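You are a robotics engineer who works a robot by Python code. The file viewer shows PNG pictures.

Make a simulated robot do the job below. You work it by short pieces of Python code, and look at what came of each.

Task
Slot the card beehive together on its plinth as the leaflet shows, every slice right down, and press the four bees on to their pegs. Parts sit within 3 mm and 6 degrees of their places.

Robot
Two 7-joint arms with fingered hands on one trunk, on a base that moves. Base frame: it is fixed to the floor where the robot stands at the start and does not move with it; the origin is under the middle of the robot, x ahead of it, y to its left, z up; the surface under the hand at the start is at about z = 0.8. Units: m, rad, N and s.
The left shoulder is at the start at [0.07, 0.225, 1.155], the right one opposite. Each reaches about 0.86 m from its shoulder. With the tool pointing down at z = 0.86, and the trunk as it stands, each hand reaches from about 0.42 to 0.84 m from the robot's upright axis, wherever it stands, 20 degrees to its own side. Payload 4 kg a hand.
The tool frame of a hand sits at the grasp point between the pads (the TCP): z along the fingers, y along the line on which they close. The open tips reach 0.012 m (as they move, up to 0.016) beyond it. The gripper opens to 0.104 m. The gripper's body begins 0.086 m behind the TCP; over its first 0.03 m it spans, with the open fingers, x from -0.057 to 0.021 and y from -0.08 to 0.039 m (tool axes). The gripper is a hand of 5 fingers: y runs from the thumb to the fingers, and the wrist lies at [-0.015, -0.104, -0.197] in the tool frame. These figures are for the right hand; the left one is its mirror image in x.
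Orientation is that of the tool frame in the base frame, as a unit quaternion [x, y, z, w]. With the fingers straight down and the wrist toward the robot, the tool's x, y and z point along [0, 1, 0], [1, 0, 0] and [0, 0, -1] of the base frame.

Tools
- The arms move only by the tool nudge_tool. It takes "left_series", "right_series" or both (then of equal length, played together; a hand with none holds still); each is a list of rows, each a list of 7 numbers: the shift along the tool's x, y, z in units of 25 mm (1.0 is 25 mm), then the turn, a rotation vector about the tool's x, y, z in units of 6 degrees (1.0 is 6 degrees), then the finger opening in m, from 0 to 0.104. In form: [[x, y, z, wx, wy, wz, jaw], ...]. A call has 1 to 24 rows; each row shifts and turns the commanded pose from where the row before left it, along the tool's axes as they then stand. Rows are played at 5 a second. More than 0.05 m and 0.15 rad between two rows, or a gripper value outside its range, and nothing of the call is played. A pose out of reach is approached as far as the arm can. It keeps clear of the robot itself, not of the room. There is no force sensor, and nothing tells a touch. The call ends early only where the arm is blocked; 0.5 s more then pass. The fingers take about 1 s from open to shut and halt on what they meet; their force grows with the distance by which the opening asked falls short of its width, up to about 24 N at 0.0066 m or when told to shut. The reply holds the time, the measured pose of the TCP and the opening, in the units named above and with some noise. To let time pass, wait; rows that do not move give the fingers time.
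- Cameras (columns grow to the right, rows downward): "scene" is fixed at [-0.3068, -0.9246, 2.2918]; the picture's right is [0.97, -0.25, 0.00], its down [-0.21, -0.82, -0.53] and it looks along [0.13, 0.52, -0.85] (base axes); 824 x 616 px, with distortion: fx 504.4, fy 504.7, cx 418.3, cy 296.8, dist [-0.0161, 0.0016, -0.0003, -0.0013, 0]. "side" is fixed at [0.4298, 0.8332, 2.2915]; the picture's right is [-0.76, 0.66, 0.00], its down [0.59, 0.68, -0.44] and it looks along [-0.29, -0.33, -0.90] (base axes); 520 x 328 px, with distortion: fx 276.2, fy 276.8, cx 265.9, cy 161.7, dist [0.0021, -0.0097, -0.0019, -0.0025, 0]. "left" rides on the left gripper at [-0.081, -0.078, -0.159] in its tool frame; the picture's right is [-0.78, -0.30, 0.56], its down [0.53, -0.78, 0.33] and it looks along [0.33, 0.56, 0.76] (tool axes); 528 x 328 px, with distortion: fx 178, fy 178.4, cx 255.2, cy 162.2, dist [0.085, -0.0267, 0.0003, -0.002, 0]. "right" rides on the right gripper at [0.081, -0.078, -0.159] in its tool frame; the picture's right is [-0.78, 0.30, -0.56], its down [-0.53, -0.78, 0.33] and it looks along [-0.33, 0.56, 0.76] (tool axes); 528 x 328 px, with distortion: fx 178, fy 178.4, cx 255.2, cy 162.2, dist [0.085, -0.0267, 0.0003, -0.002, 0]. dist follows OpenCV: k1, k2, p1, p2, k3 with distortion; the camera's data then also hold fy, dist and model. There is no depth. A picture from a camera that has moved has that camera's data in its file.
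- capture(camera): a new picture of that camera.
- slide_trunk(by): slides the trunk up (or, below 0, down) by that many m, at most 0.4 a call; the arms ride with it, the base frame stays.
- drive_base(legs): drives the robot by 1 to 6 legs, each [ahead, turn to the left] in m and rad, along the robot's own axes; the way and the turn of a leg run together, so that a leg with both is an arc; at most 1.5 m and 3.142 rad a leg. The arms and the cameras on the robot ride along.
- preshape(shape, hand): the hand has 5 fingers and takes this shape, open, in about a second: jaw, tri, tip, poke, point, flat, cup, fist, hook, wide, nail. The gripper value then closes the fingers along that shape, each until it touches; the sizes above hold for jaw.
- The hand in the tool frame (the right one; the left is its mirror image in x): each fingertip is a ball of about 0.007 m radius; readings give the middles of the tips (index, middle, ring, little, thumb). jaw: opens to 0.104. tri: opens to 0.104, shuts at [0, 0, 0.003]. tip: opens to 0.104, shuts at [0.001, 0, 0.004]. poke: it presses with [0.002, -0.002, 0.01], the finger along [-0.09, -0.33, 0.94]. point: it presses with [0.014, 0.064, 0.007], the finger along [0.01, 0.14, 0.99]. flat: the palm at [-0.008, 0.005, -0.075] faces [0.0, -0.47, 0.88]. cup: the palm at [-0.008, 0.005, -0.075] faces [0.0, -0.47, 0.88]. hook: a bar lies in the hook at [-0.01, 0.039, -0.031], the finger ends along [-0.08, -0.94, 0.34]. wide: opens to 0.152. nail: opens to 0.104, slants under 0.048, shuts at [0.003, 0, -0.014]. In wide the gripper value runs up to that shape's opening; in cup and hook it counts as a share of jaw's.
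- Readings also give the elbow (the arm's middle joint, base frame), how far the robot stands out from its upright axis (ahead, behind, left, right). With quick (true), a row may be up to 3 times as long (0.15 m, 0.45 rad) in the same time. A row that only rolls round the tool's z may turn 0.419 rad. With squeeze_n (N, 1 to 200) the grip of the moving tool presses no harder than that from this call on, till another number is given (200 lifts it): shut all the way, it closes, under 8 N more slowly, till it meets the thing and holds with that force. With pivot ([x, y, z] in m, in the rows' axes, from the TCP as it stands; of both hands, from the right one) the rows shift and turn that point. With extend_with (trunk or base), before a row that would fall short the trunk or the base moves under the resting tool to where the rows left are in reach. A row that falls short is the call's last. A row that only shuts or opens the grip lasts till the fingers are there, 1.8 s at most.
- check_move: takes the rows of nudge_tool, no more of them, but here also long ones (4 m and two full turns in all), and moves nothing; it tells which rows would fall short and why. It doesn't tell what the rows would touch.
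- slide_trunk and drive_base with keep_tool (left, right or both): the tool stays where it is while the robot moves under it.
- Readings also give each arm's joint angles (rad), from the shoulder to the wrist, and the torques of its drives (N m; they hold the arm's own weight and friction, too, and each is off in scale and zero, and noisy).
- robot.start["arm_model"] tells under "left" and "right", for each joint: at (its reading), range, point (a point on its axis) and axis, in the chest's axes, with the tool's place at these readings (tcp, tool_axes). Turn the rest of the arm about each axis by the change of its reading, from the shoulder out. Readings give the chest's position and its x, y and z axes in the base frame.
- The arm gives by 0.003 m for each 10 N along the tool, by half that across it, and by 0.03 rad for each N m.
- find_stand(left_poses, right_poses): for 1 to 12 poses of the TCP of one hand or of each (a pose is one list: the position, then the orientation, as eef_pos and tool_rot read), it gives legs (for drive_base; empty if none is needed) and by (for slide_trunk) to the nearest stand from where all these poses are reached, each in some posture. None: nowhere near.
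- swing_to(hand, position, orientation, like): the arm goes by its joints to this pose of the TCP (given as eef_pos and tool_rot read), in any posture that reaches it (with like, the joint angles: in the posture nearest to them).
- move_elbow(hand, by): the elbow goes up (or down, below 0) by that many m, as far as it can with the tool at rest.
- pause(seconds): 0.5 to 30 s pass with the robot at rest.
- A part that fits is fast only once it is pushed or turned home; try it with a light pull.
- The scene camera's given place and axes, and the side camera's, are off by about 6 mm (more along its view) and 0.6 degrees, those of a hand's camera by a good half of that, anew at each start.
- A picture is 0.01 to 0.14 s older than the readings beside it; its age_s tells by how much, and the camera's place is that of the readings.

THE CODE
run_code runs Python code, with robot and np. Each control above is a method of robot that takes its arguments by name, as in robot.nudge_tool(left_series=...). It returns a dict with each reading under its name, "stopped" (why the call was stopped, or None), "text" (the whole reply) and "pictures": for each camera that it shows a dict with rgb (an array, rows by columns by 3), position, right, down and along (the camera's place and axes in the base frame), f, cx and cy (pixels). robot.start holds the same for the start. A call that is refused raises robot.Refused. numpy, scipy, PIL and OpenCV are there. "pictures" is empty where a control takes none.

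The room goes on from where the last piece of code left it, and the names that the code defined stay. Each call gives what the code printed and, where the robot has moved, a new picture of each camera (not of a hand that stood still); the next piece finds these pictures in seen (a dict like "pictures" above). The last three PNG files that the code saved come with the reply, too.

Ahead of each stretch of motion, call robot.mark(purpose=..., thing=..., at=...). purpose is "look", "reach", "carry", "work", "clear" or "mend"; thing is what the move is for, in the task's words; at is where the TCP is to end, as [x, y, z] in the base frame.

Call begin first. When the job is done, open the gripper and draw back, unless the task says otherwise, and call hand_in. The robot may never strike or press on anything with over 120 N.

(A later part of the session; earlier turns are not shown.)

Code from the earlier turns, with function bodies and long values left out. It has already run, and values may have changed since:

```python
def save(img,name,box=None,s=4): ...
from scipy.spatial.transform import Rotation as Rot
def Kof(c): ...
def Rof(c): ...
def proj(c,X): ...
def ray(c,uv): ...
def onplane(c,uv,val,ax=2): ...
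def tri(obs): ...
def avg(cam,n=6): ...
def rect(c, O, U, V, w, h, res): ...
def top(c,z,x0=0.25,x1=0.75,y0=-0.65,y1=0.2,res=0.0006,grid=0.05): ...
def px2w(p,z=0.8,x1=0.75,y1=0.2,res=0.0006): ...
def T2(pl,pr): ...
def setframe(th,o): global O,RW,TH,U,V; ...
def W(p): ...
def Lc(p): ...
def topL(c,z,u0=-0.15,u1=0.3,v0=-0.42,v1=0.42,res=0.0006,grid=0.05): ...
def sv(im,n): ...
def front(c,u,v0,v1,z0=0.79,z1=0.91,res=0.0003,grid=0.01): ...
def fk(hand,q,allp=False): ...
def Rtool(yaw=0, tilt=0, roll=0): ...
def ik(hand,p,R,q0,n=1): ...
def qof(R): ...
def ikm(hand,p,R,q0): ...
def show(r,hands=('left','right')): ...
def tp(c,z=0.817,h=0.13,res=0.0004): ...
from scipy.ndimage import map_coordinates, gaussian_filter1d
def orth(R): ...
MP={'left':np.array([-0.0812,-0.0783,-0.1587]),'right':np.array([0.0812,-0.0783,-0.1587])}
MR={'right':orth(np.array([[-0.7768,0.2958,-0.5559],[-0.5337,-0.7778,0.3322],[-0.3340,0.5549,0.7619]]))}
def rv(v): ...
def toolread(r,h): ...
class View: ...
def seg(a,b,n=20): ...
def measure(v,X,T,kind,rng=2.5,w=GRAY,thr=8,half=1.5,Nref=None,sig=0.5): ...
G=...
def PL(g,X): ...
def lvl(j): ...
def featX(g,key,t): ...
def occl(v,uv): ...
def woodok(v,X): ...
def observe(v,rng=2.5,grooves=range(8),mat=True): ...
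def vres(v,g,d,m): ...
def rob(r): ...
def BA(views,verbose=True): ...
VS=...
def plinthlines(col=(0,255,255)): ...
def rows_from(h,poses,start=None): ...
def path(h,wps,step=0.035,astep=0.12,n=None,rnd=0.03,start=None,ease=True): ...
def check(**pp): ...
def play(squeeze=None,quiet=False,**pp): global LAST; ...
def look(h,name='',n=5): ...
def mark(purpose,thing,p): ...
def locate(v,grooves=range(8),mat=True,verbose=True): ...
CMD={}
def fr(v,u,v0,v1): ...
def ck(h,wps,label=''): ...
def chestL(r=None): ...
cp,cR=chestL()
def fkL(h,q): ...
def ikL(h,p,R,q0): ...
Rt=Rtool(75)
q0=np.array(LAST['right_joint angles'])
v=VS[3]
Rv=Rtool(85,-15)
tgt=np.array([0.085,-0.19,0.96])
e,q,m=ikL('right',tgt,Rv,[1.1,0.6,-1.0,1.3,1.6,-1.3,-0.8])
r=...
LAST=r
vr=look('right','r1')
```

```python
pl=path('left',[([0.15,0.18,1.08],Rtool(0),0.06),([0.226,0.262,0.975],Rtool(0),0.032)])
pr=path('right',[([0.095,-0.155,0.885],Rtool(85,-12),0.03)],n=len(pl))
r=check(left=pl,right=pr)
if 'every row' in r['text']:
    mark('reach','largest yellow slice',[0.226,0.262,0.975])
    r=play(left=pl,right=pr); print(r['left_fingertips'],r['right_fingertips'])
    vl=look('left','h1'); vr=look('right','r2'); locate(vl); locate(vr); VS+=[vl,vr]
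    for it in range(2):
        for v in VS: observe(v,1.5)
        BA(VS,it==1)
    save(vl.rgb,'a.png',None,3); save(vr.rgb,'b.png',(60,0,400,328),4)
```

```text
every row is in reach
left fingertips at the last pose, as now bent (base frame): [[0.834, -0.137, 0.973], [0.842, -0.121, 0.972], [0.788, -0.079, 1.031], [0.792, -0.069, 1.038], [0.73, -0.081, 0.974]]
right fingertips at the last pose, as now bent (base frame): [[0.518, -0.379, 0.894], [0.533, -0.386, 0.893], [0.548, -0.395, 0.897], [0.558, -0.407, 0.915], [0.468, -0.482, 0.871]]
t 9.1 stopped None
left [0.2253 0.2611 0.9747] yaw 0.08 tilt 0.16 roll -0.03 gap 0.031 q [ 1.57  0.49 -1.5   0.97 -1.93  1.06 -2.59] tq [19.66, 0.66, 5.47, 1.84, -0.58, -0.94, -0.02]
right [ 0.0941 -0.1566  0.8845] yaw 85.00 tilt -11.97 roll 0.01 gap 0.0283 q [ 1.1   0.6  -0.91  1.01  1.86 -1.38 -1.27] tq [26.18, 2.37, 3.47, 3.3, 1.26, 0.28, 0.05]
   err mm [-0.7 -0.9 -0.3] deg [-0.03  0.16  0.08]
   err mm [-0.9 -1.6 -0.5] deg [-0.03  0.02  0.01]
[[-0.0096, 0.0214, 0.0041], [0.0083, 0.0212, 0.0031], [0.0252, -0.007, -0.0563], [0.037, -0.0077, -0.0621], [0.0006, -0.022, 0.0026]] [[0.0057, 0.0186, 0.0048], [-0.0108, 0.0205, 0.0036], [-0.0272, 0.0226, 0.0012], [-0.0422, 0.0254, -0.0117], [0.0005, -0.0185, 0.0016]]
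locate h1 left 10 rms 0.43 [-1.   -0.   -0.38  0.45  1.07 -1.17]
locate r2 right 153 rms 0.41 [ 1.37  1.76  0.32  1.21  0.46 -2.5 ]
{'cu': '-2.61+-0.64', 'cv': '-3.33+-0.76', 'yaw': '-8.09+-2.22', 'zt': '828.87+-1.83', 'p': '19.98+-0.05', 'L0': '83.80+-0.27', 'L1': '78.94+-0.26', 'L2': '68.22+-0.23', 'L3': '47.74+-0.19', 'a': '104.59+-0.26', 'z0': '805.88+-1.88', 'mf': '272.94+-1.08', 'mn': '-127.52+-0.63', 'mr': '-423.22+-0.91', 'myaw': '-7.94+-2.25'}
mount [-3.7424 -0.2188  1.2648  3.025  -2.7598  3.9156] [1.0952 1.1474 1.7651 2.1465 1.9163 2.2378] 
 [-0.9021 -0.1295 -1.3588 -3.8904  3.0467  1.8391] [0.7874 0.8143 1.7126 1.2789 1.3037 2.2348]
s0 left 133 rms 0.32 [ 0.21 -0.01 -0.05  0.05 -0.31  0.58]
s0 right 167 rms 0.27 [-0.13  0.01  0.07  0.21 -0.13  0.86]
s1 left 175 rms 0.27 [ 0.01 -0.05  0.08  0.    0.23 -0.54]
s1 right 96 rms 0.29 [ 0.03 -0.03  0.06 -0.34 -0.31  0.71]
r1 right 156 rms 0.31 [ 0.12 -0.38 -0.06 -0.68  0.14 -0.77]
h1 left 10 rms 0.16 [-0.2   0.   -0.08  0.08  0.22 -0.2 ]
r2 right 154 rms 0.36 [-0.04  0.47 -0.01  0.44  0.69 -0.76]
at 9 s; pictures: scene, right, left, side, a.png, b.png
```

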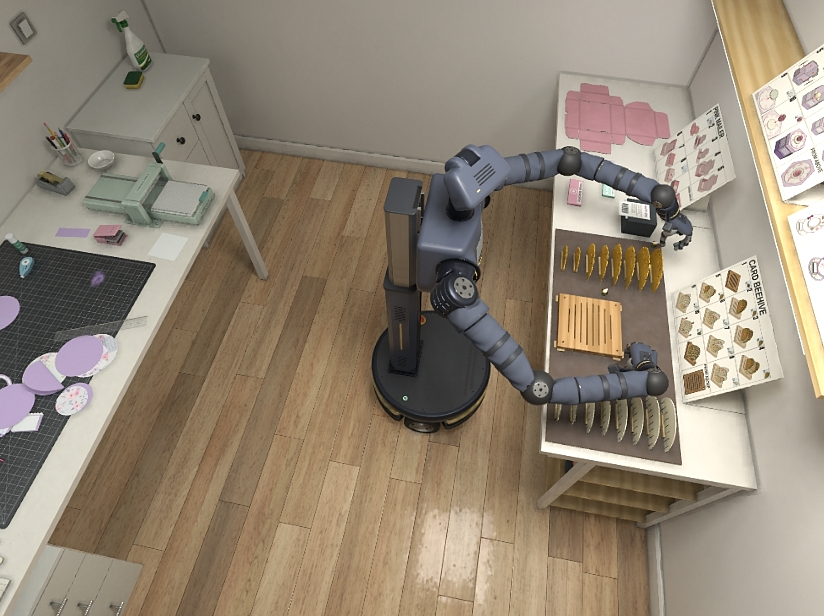

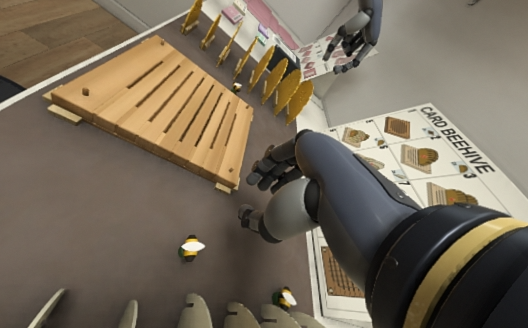

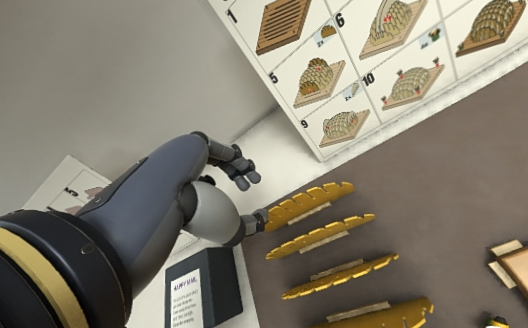

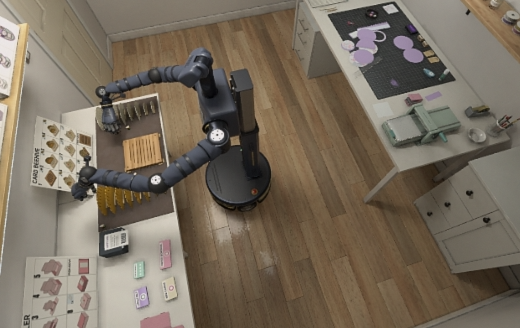

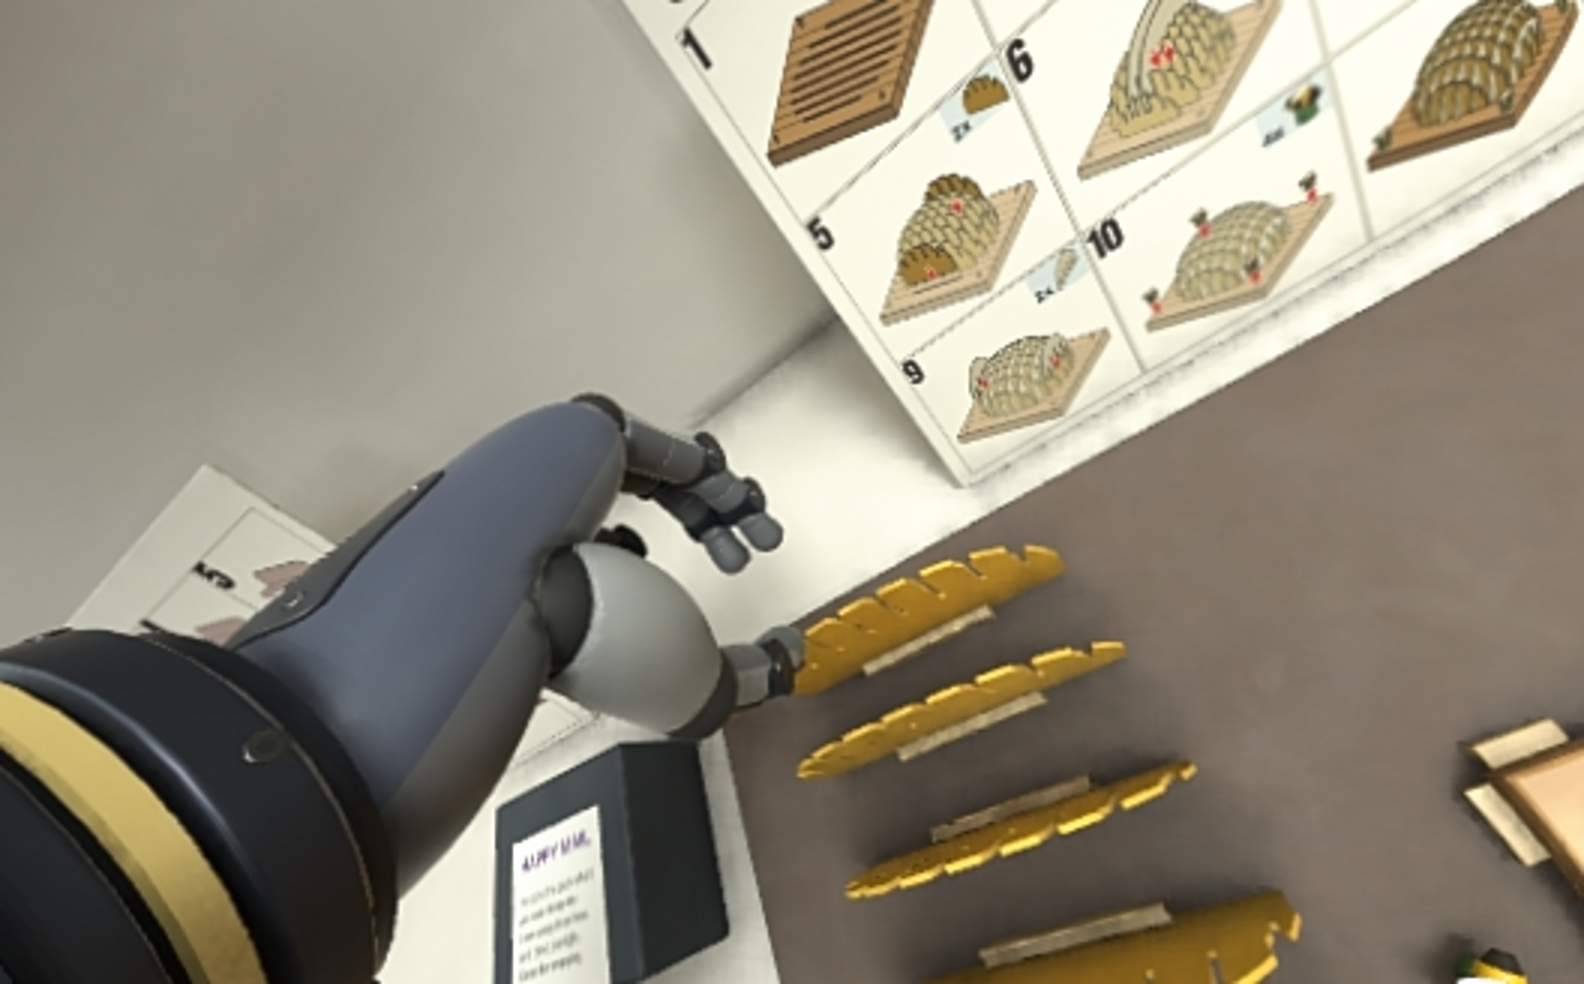

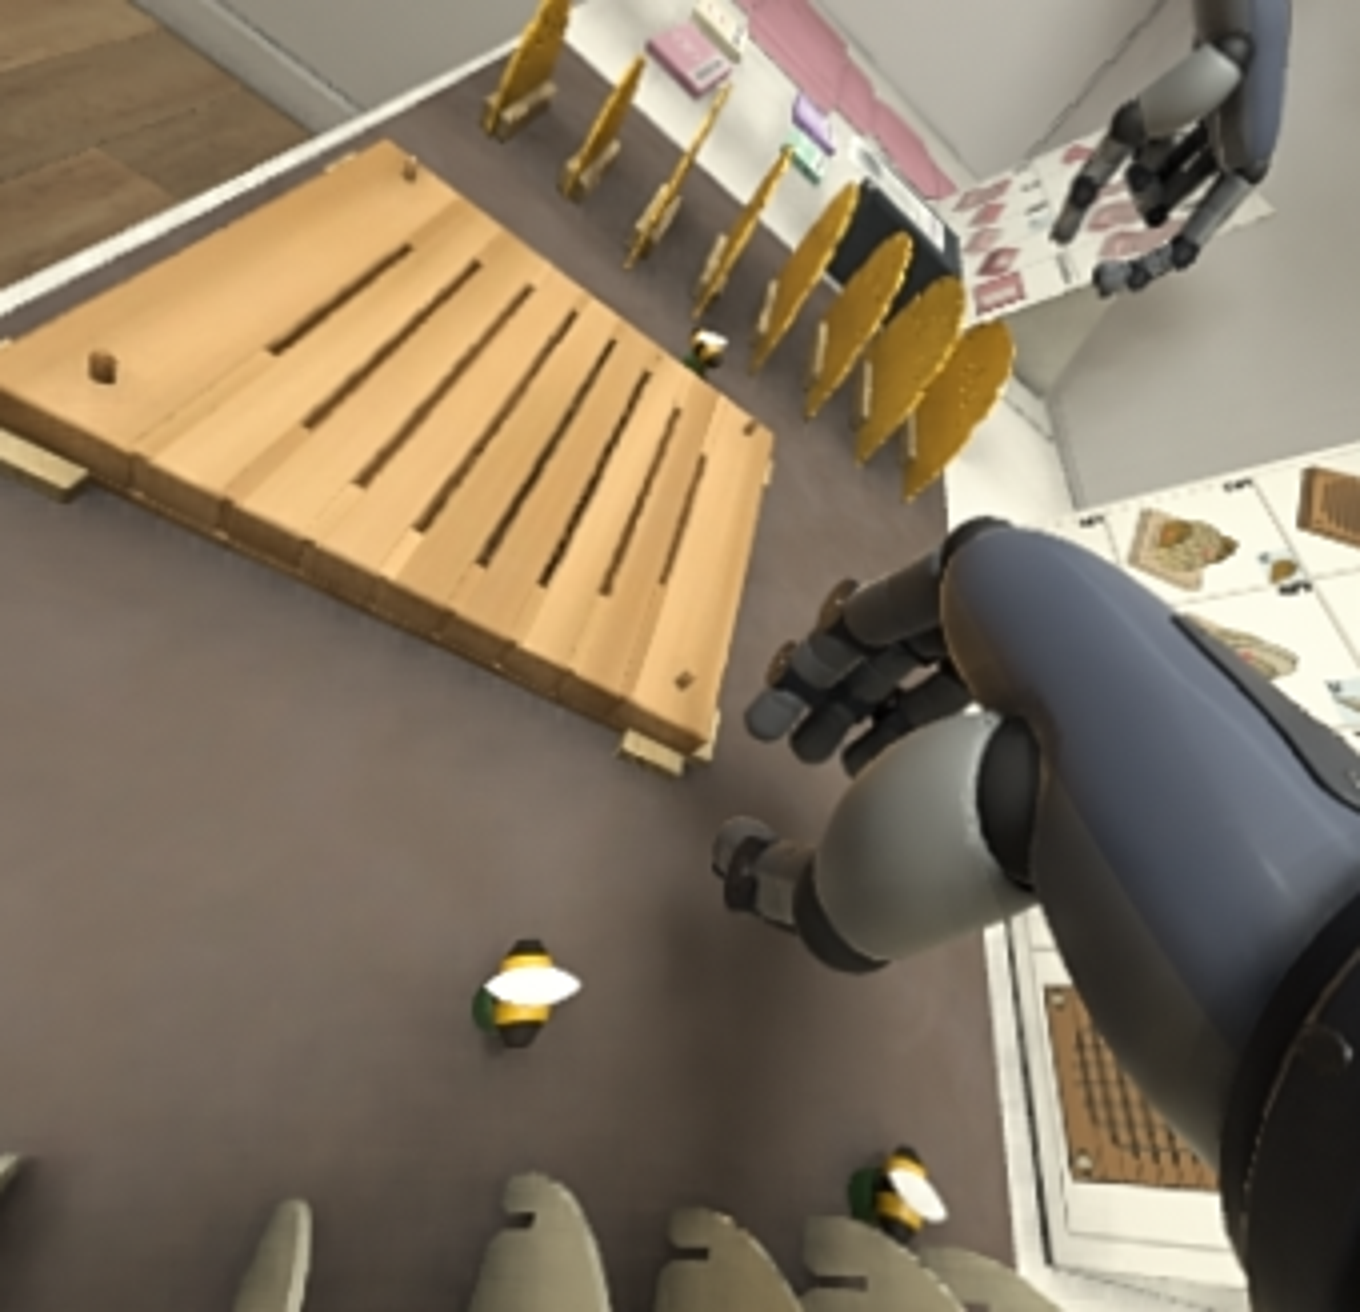

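```python
pt=vl.tool()[0]; print(pt)
im=vr.sidev(0.255,0.12,0.32,0.86,1.12,0.00025)
sv((255*(im/255.)**0.75).astype(np.uint8),'a.png')
sv(np.vstack([np.hstack([vl.front(u,0.16,0.36,0.79,0.92,0.0003) for u in [0.226,0.180]]),np.hstack([VS[0].front(u,0.16,0.36,0.79,0.92,0.0003) for u in [0.226,0.180]]),np.hstack([vl.front(0.088,0.16,0.36,0.79,0.92,0.0003),vr.front(0.226,0.16,0.36,0.79,0.92,0.0003)])]),'b.png')
sv(np.hstack([vl.top(z,0.06,0.28,0.16,0.36,0.0003,0.01) for z in (0.814,0.9)]),'c.png')
```

```text
[0.2253 0.2605 0.9749]
at 9 s; pictures: a.png, b.png, c.png
```

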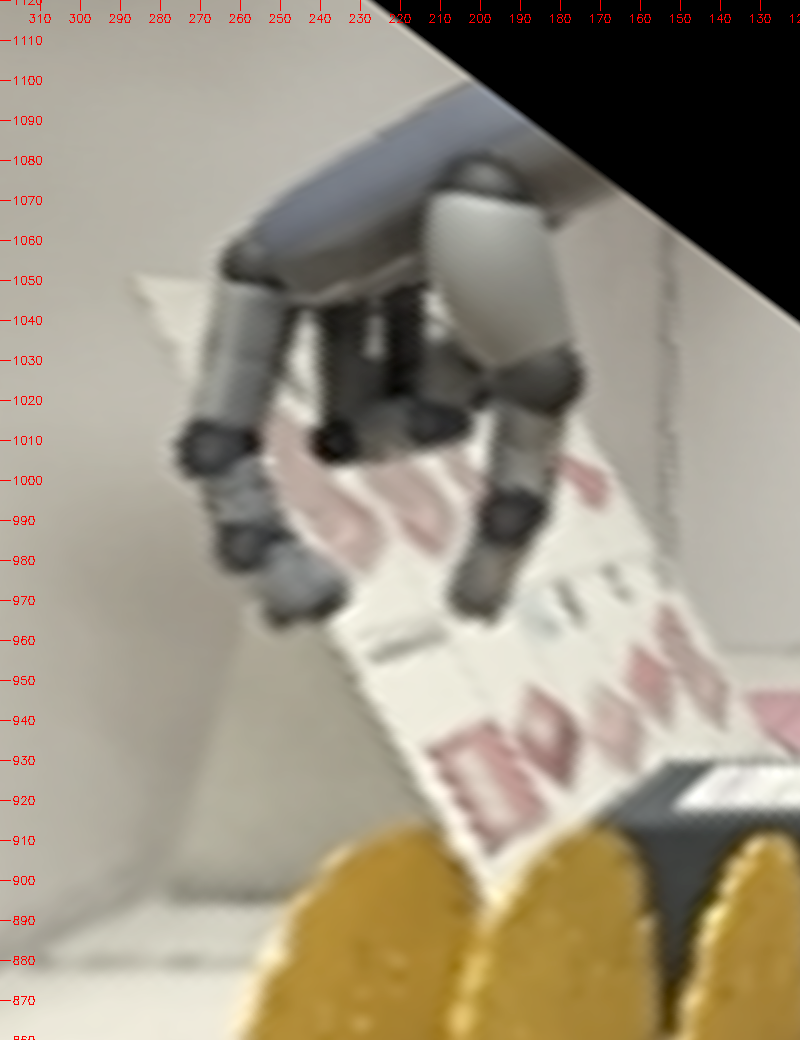

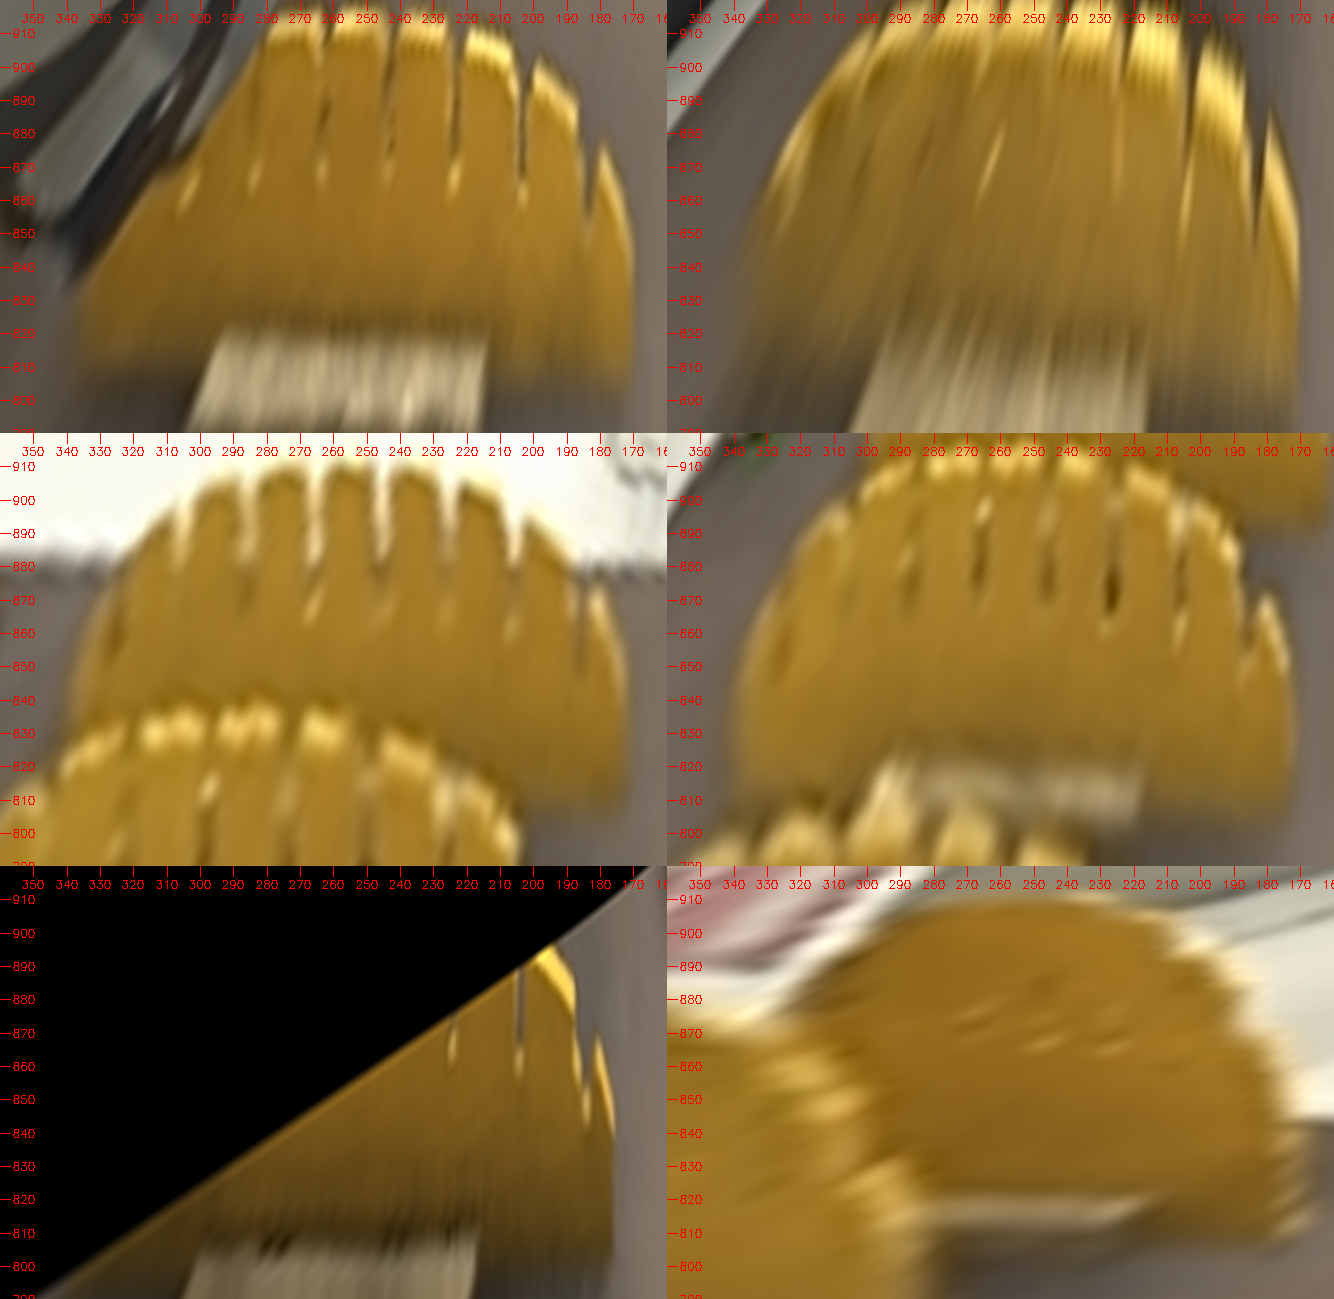

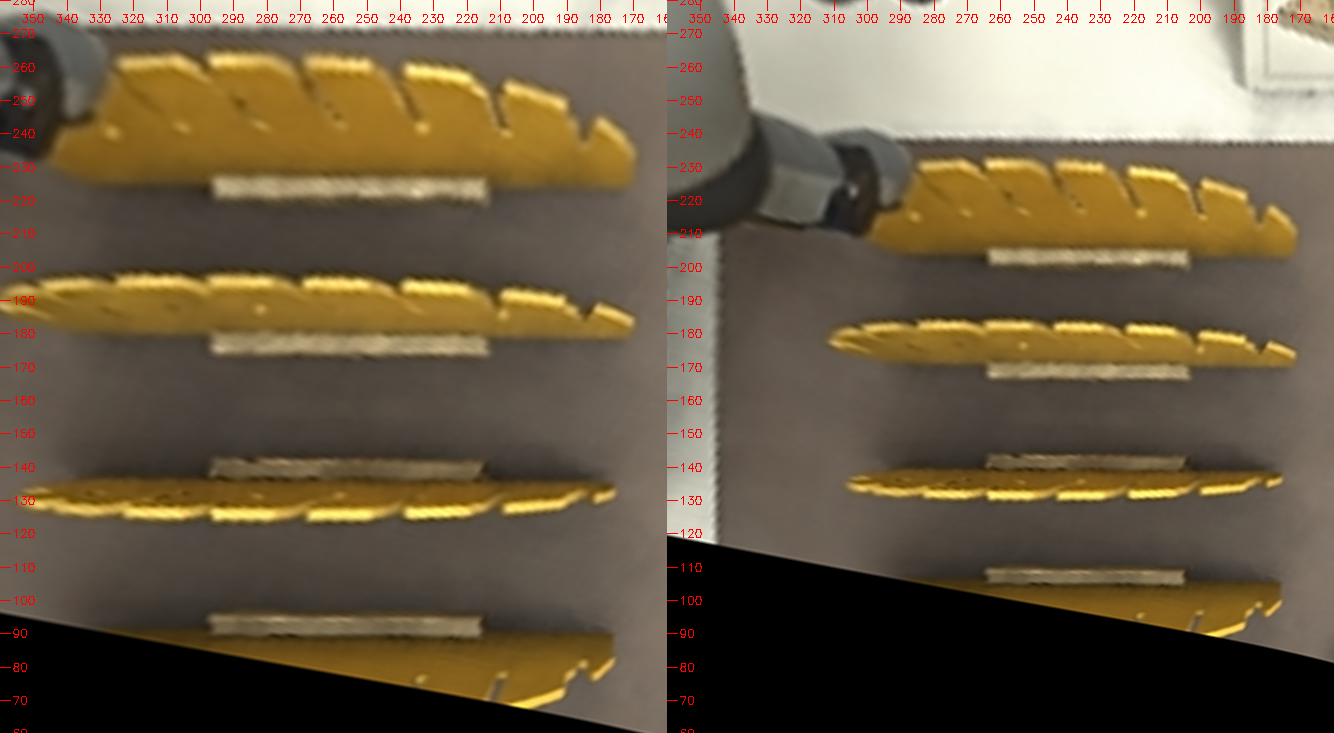

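```python
def circ(v,c,rad,n=40):
    p=v.cam()[0]; d=c-p; D=np.linalg.norm(d); d/=D; a=np.cross(d,[0.3,0.2,1]); a/=np.linalg.norm(a); b=np.cross(d,a); t=np.linspace(0,2*np.pi,n)
    return c+rad*(np.cos(t)[:,None]*a+np.sin(t)[:,None]*b)
def tips(v,h=None,vv=None,rad=0.007):
    h=h or v.h; p,R=(vv or v).tool(); return [(circ(v,p+R@np.array(v.r[h+'_fingertips'][i]),rad),(0,255,0)) for i in (0,1,4)]
sv(vl.draw(tips(vl),(215,140,290,245),11,gain=1.4),'a.png')
sv(vr.draw(tips(vr),(225,140,300,245),11,gain=1.6),'b.png')
sv(vr.draw(tips(vr,'left',vl),(305,20,380,95),12,gain=1.4),'c.png')
```

```text
at 9 s; pictures: a.png, b.png, c.png
```

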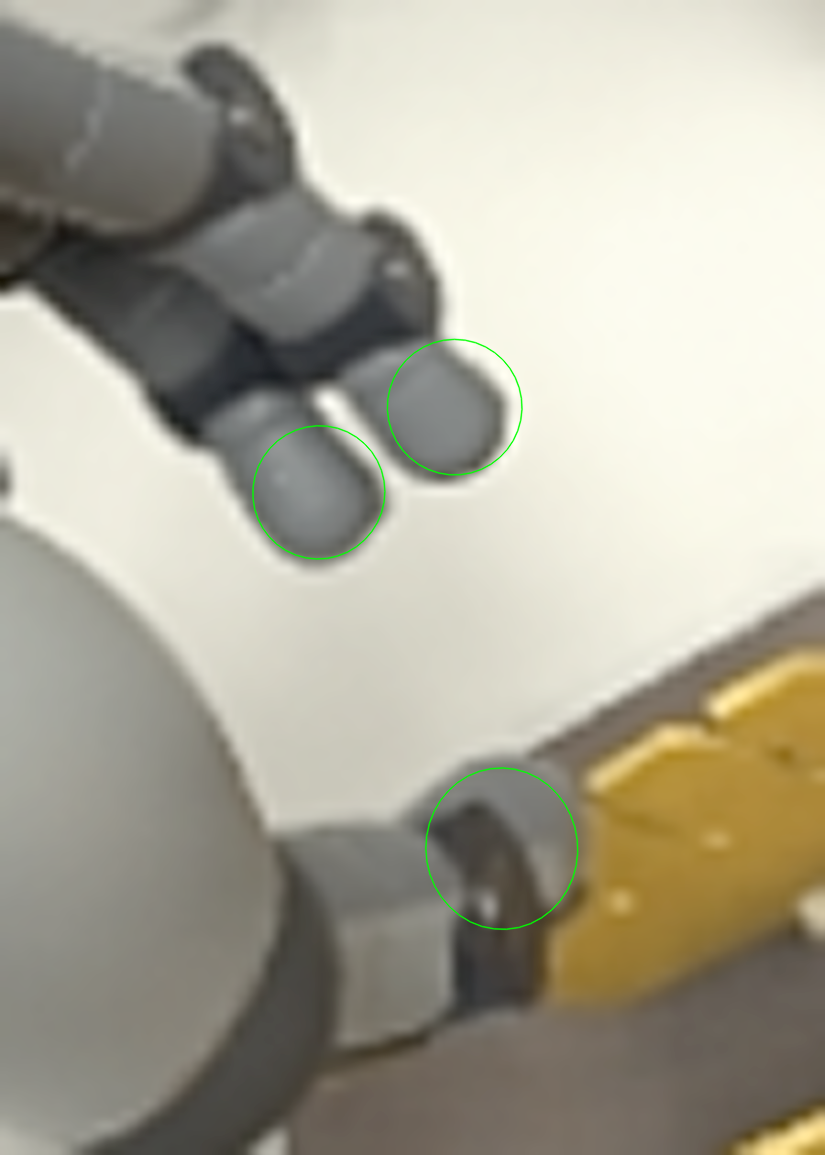

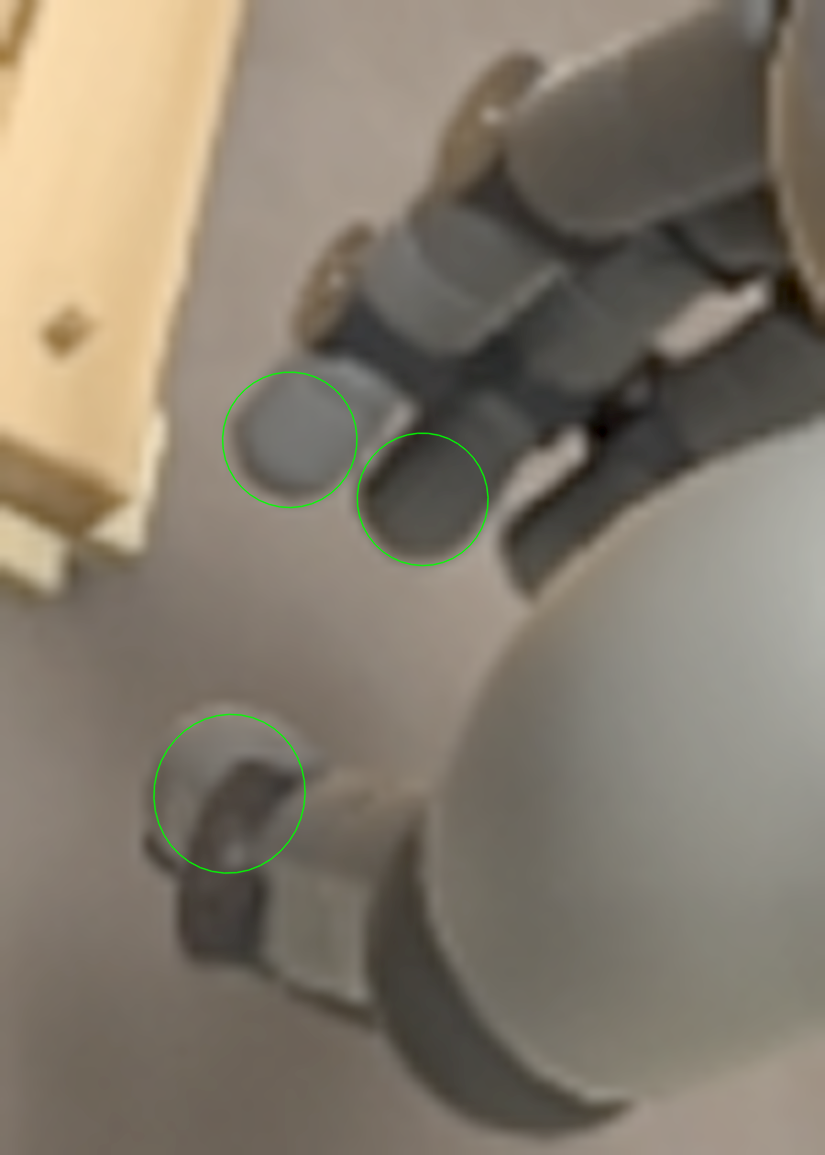

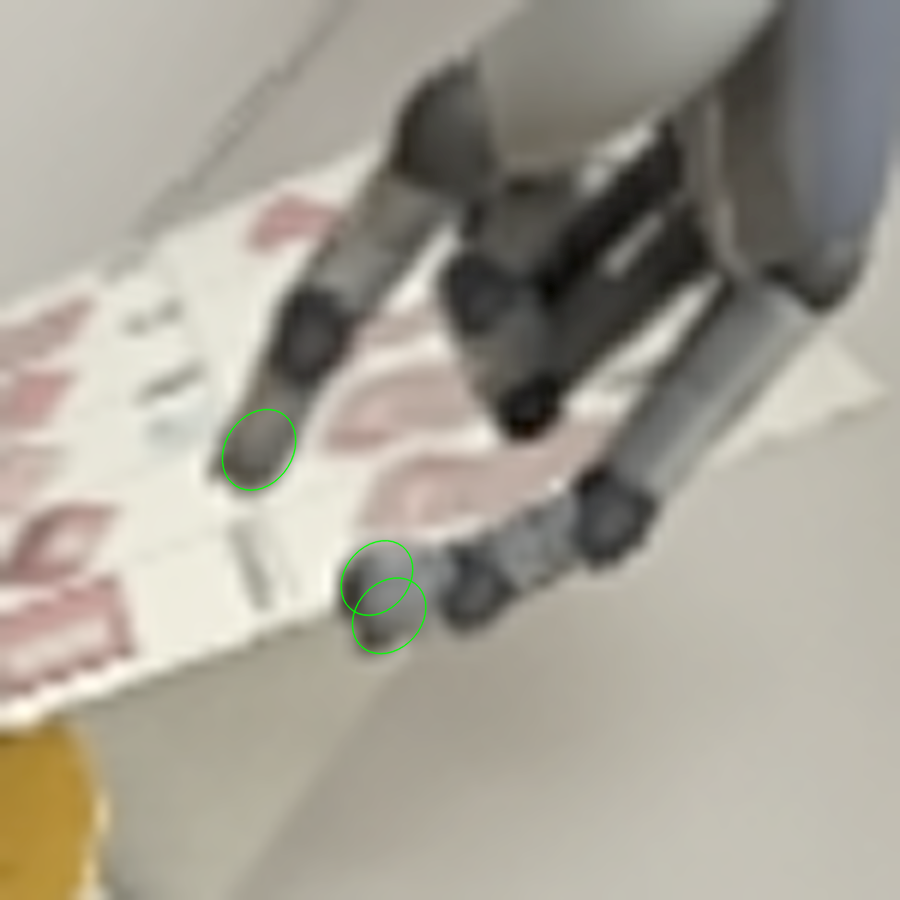

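```python
src3=r'''
SH=dict(R=0.0840,H=0.085,n=2.5,m=2.5,D=0.020,t=0.002,DB=0.0)
PITCH=0.020
def half(k,sh=None):
    sh=sh or SH; return np.sqrt(sh['R']**2-((k+.5)*PITCH)**2)
def ztop(kind,k,s,sh=None):
    sh=sh or SH; r=np.sqrt(np.asarray(s)**2+((k+.5)*PITCH)**2)/sh['R']
    return (sh['D'] if kind=='Y' else sh['DB'])+sh['H']*np.maximum(1-np.minimum(r,1)**sh['n'],0)**(1/sh['m'])
def slots(k): return [s for s in (np.arange(8)-3.5)*PITCH if abs(s)<half(k)-0.004]
class Slice:
    def __init__(s,kind,k,p,R=None): s.kind=kind;s.k=k;s.p=np.array(p,float);s.R=np.eye(3) if R is None else R
    def loc(s,f,t,sh=None):
        sh=sh or SH; t=np.asarray(t,float); L=half(s.k,sh); o=np.zeros_like(t)
        if f[0]=='top': return np.c_[o+f[1]*sh['t']/2,t*L,ztop(s.kind,s.k,t*L,sh)]
        if f[0]=='bot': return np.c_[o+f[1]*sh['t']/2,t,o]
        if f[0]=='end': return np.c_[o+f[1]*sh['t']/2,o+f[2]*L,t]
        if f[0]=='slot': return np.c_[o+f[1]*sh['t']/2,o+f[2],t]
    def X(s,f,t,d=None,sh=None):
        p,R=(s.p,s.R) if d is None else (s.p+d[:3],rv(d[3:])@s.R)
        return p+s.loc(f,t,sh)@R.T
    def apply(s,d): s.p=s.p+d[:3]; s.R=rv(d[3:])@s.R
    def hides(s,pc,X,mg=0.002):
        a=(pc-s.p)@s.R; b=(X-s.p)@s.R; lam=-a[0]/(b[:,0]-a[0]+1e-12); q=a+(b-a)*lam[:,None]
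        graz=np.minimum(np.abs((b-a)[:,2]/((b-a)[:,0]+1e-9))*0.0015,0.03)
        return (lam>0)&(lam<1)&(abs(q[:,1])<half(s.k)+mg)&(q[:,2]>-mg-graz)&(q[:,2]<ztop(s.kind,s.k,np.maximum(abs(q[:,1])-mg,0))+mg+graz)
    def lines(s,col=(0,255,255),face=0,sl=True):
        t=np.sin(np.linspace(-np.pi/2,np.pi/2,50)); L=half(s.k)
        X=np.vstack([s.X(('top',face),t),s.X(('bot',face),np.linspace(L,-L,12))]); out=[(np.vstack([X,X[:1]]),col)]
        if sl:
          for q in slots(s.k):
            zt=ztop(s.kind,s.k,q); b=SH['D'] if s.kind=='Y' else 0; mid=(zt+b)/2
            out.append((s.X(('slot',face,q),np.linspace(mid,zt if s.kind=='Y' else 0,4)),col))
        return out
    def info(s):
        e=Rot.from_matrix(s.R).as_euler('ZYX',degrees=True)
        return 'p %s yaw %.2f lean %.2f roll %.2f'%(np.round(s.p*1e3,1),e[0],e[1],e[2])
def colat(v,uv): return np.stack([map_coordinates(v.f[...,k],[uv[:,1],uv[:,0]],order=1,mode='nearest') for k in range(3)],1)
def iscol(kind,c):
    R,Gc,B=c.T
    if kind=='Y': return (R>50)&(B<0.52*R)&(Gc>0.55*R)
    return (R>75)&(Gc>0.9*R)&(B<0.9*R)&(B>0.6*R)
def sobs(v,sl,others=(),rng=2.0,feats=('top','bot','end','slot'),botmask=None):
    pc=v.cam()[0]; a=(pc-sl.p)@sl.R; side=np.sign(a[0]); L=half(sl.k); out=[]
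    def add(f,t,kind,Nloc=None,sg=0.4,colchk=0.0,**kw):
        t=np.asarray(t,float)
        if len(t)==0: return
        X=sl.X(f,t); T=sl.X(f,t+1e-5)-X; T/=np.linalg.norm(T,axis=1,keepdims=True)
        N=None if Nloc is None else np.asarray(Nloc,float)@sl.R.T
        ok,m,n,val=measure(v,X,T,kind,rng,Nref=N,**kw)
        for o in others:
            if o is not sl: ok&=~o.hides(pc,X)
        ok&=~occl(v,m)
        ok&=iscol(sl.kind,colat(v,m-colchk*n))
        if kind=='dark': ok&=iscol(sl.kind,colat(v,m+colchk*n))
        if ok.any(): out.append((f,t[ok],m[ok],n[ok],sg))
    if 'top' in feats:
        s=np.arange(-L+.004,L-.003,0.003)
        if sl.kind=='Y': s=s[abs((s+0.1)%PITCH-PITCH/2)>0.0055]
        z=ztop(sl.kind,sl.k,s); dz=(ztop(sl.kind,sl.k,s+1e-5)-z)/1e-5; N=np.c_[0*s,-dz,1+0*s]; N/=np.linalg.norm(N,axis=1,keepdims=True)
        Dv=a-np.c_[0*s,s,z]; Dv/=np.linalg.norm(Dv,axis=1,keepdims=True); c=np.sum(N*Dv,1)
        k=(c>0.45)&(N[:,2]>0.5); add(('top',0),s[k]/L,'bright',N[k],thr=14,half=0.5,colchk=0.0 if sl.kind=='Y' else 1.5)
    if 'bot' in feats and abs(a[0])>0.02:
        s=np.arange(-L+.004,L-.003,0.004)
        if sl.kind=='B': s=s[abs((s+0.1)%PITCH-PITCH/2)>0.0045]
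        if botmask is not None: s=s[botmask(s)]
        if sl.kind=='Y': add(('bot',side),s,'up',[0,0,-1],w=[0,0,1],thr=6,half=1,colchk=2.0)
        else: add(('bot',side),s,'down',[0,0,-1],w=[-0.5,0.75,0.75],thr=6,half=1,colchk=2.0)
    if 'end' in feats and abs(a[0])>0.02:
        for e in(-1,1):
            fc=-side if e*a[1]>L else side
            if sl.kind=='Y':
                add(('end',fc,e),np.arange(.004,SH['D']+.003,.004),'up',[0,e,0],w=[0,0,1],thr=6,half=.5,colchk=2.0)
                add(('top',fc),e*np.array([.998,.993,.985,.975,.96]),'up',[0,e,0],w=[0,0,1],thr=6,half=.5,colchk=2.0)
            else: add(('top',fc),e*np.array([.9995,.998,.993,.985,.975,.96]),'down',[0,e,0],w=[-0.5,0.75,0.75],thr=6,half=.5,colchk=2.0)
    if 'slot' in feats and abs(a[0])>0.02:
        for q in slots(sl.k):
            zt=ztop(sl.kind,sl.k,q)
            if sl.kind=='Y': z=np.arange((zt+SH['D'])/2+.008,zt-.012,.005)
            else: z=np.arange(.012,zt/2-.004,.005)
            add(('slot',side,q),z,'dark',thr=8,half=1,colchk=2.5,sg=0.5)
    return out
def sres(v,sl,obs,d=None,sh=None,pR=None):
    if not obs: return np.zeros(0)
    X=np.vstack([sl.X(o[0],o[1],d,sh) for o in obs]); M=np.vstack([o[2] for o in obs]); N=np.vstack([o[3] for o in obs]); S=np.concatenate([np.full(len(o[1]),o[4]) for o in obs])
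    return np.sum((v.P(X,pR=pR)-M)*N,1)/S
def opts(obs,col=(255,0,0)): return [(o[2],col) for o in obs]
'''
exec(src3)
Rz=lambda a: rv([0,0,a])
LV=[3,3,2,2,1,1,0,0]
YS=[Slice('Y',LV[i],[0.228-0.046*(7-i),0.2545,G['z0']],Rz(G['yaw'])) for i in range(8)]
BS=[Slice('B',LV[i],[0.224-0.046*(7-i),-0.318,G['z0']],Rz(G['yaw'])) for i in range(8)]
sv(VS[0].draw(sum([s.lines(sl=False) for s in YS],[]),(255,110,365,280),7),'a.png')
sv(VS[2].draw(sum([s.lines(sl=False) for s in BS],[]),(355,40,528,245),6),'b.png')
sv(VS[3].draw(sum([s.lines(sl=False) for s in BS],[]),(100,60,240,205),8),'c.png')
```

```text
at 9 s; pictures: a.png, b.png, c.png
```

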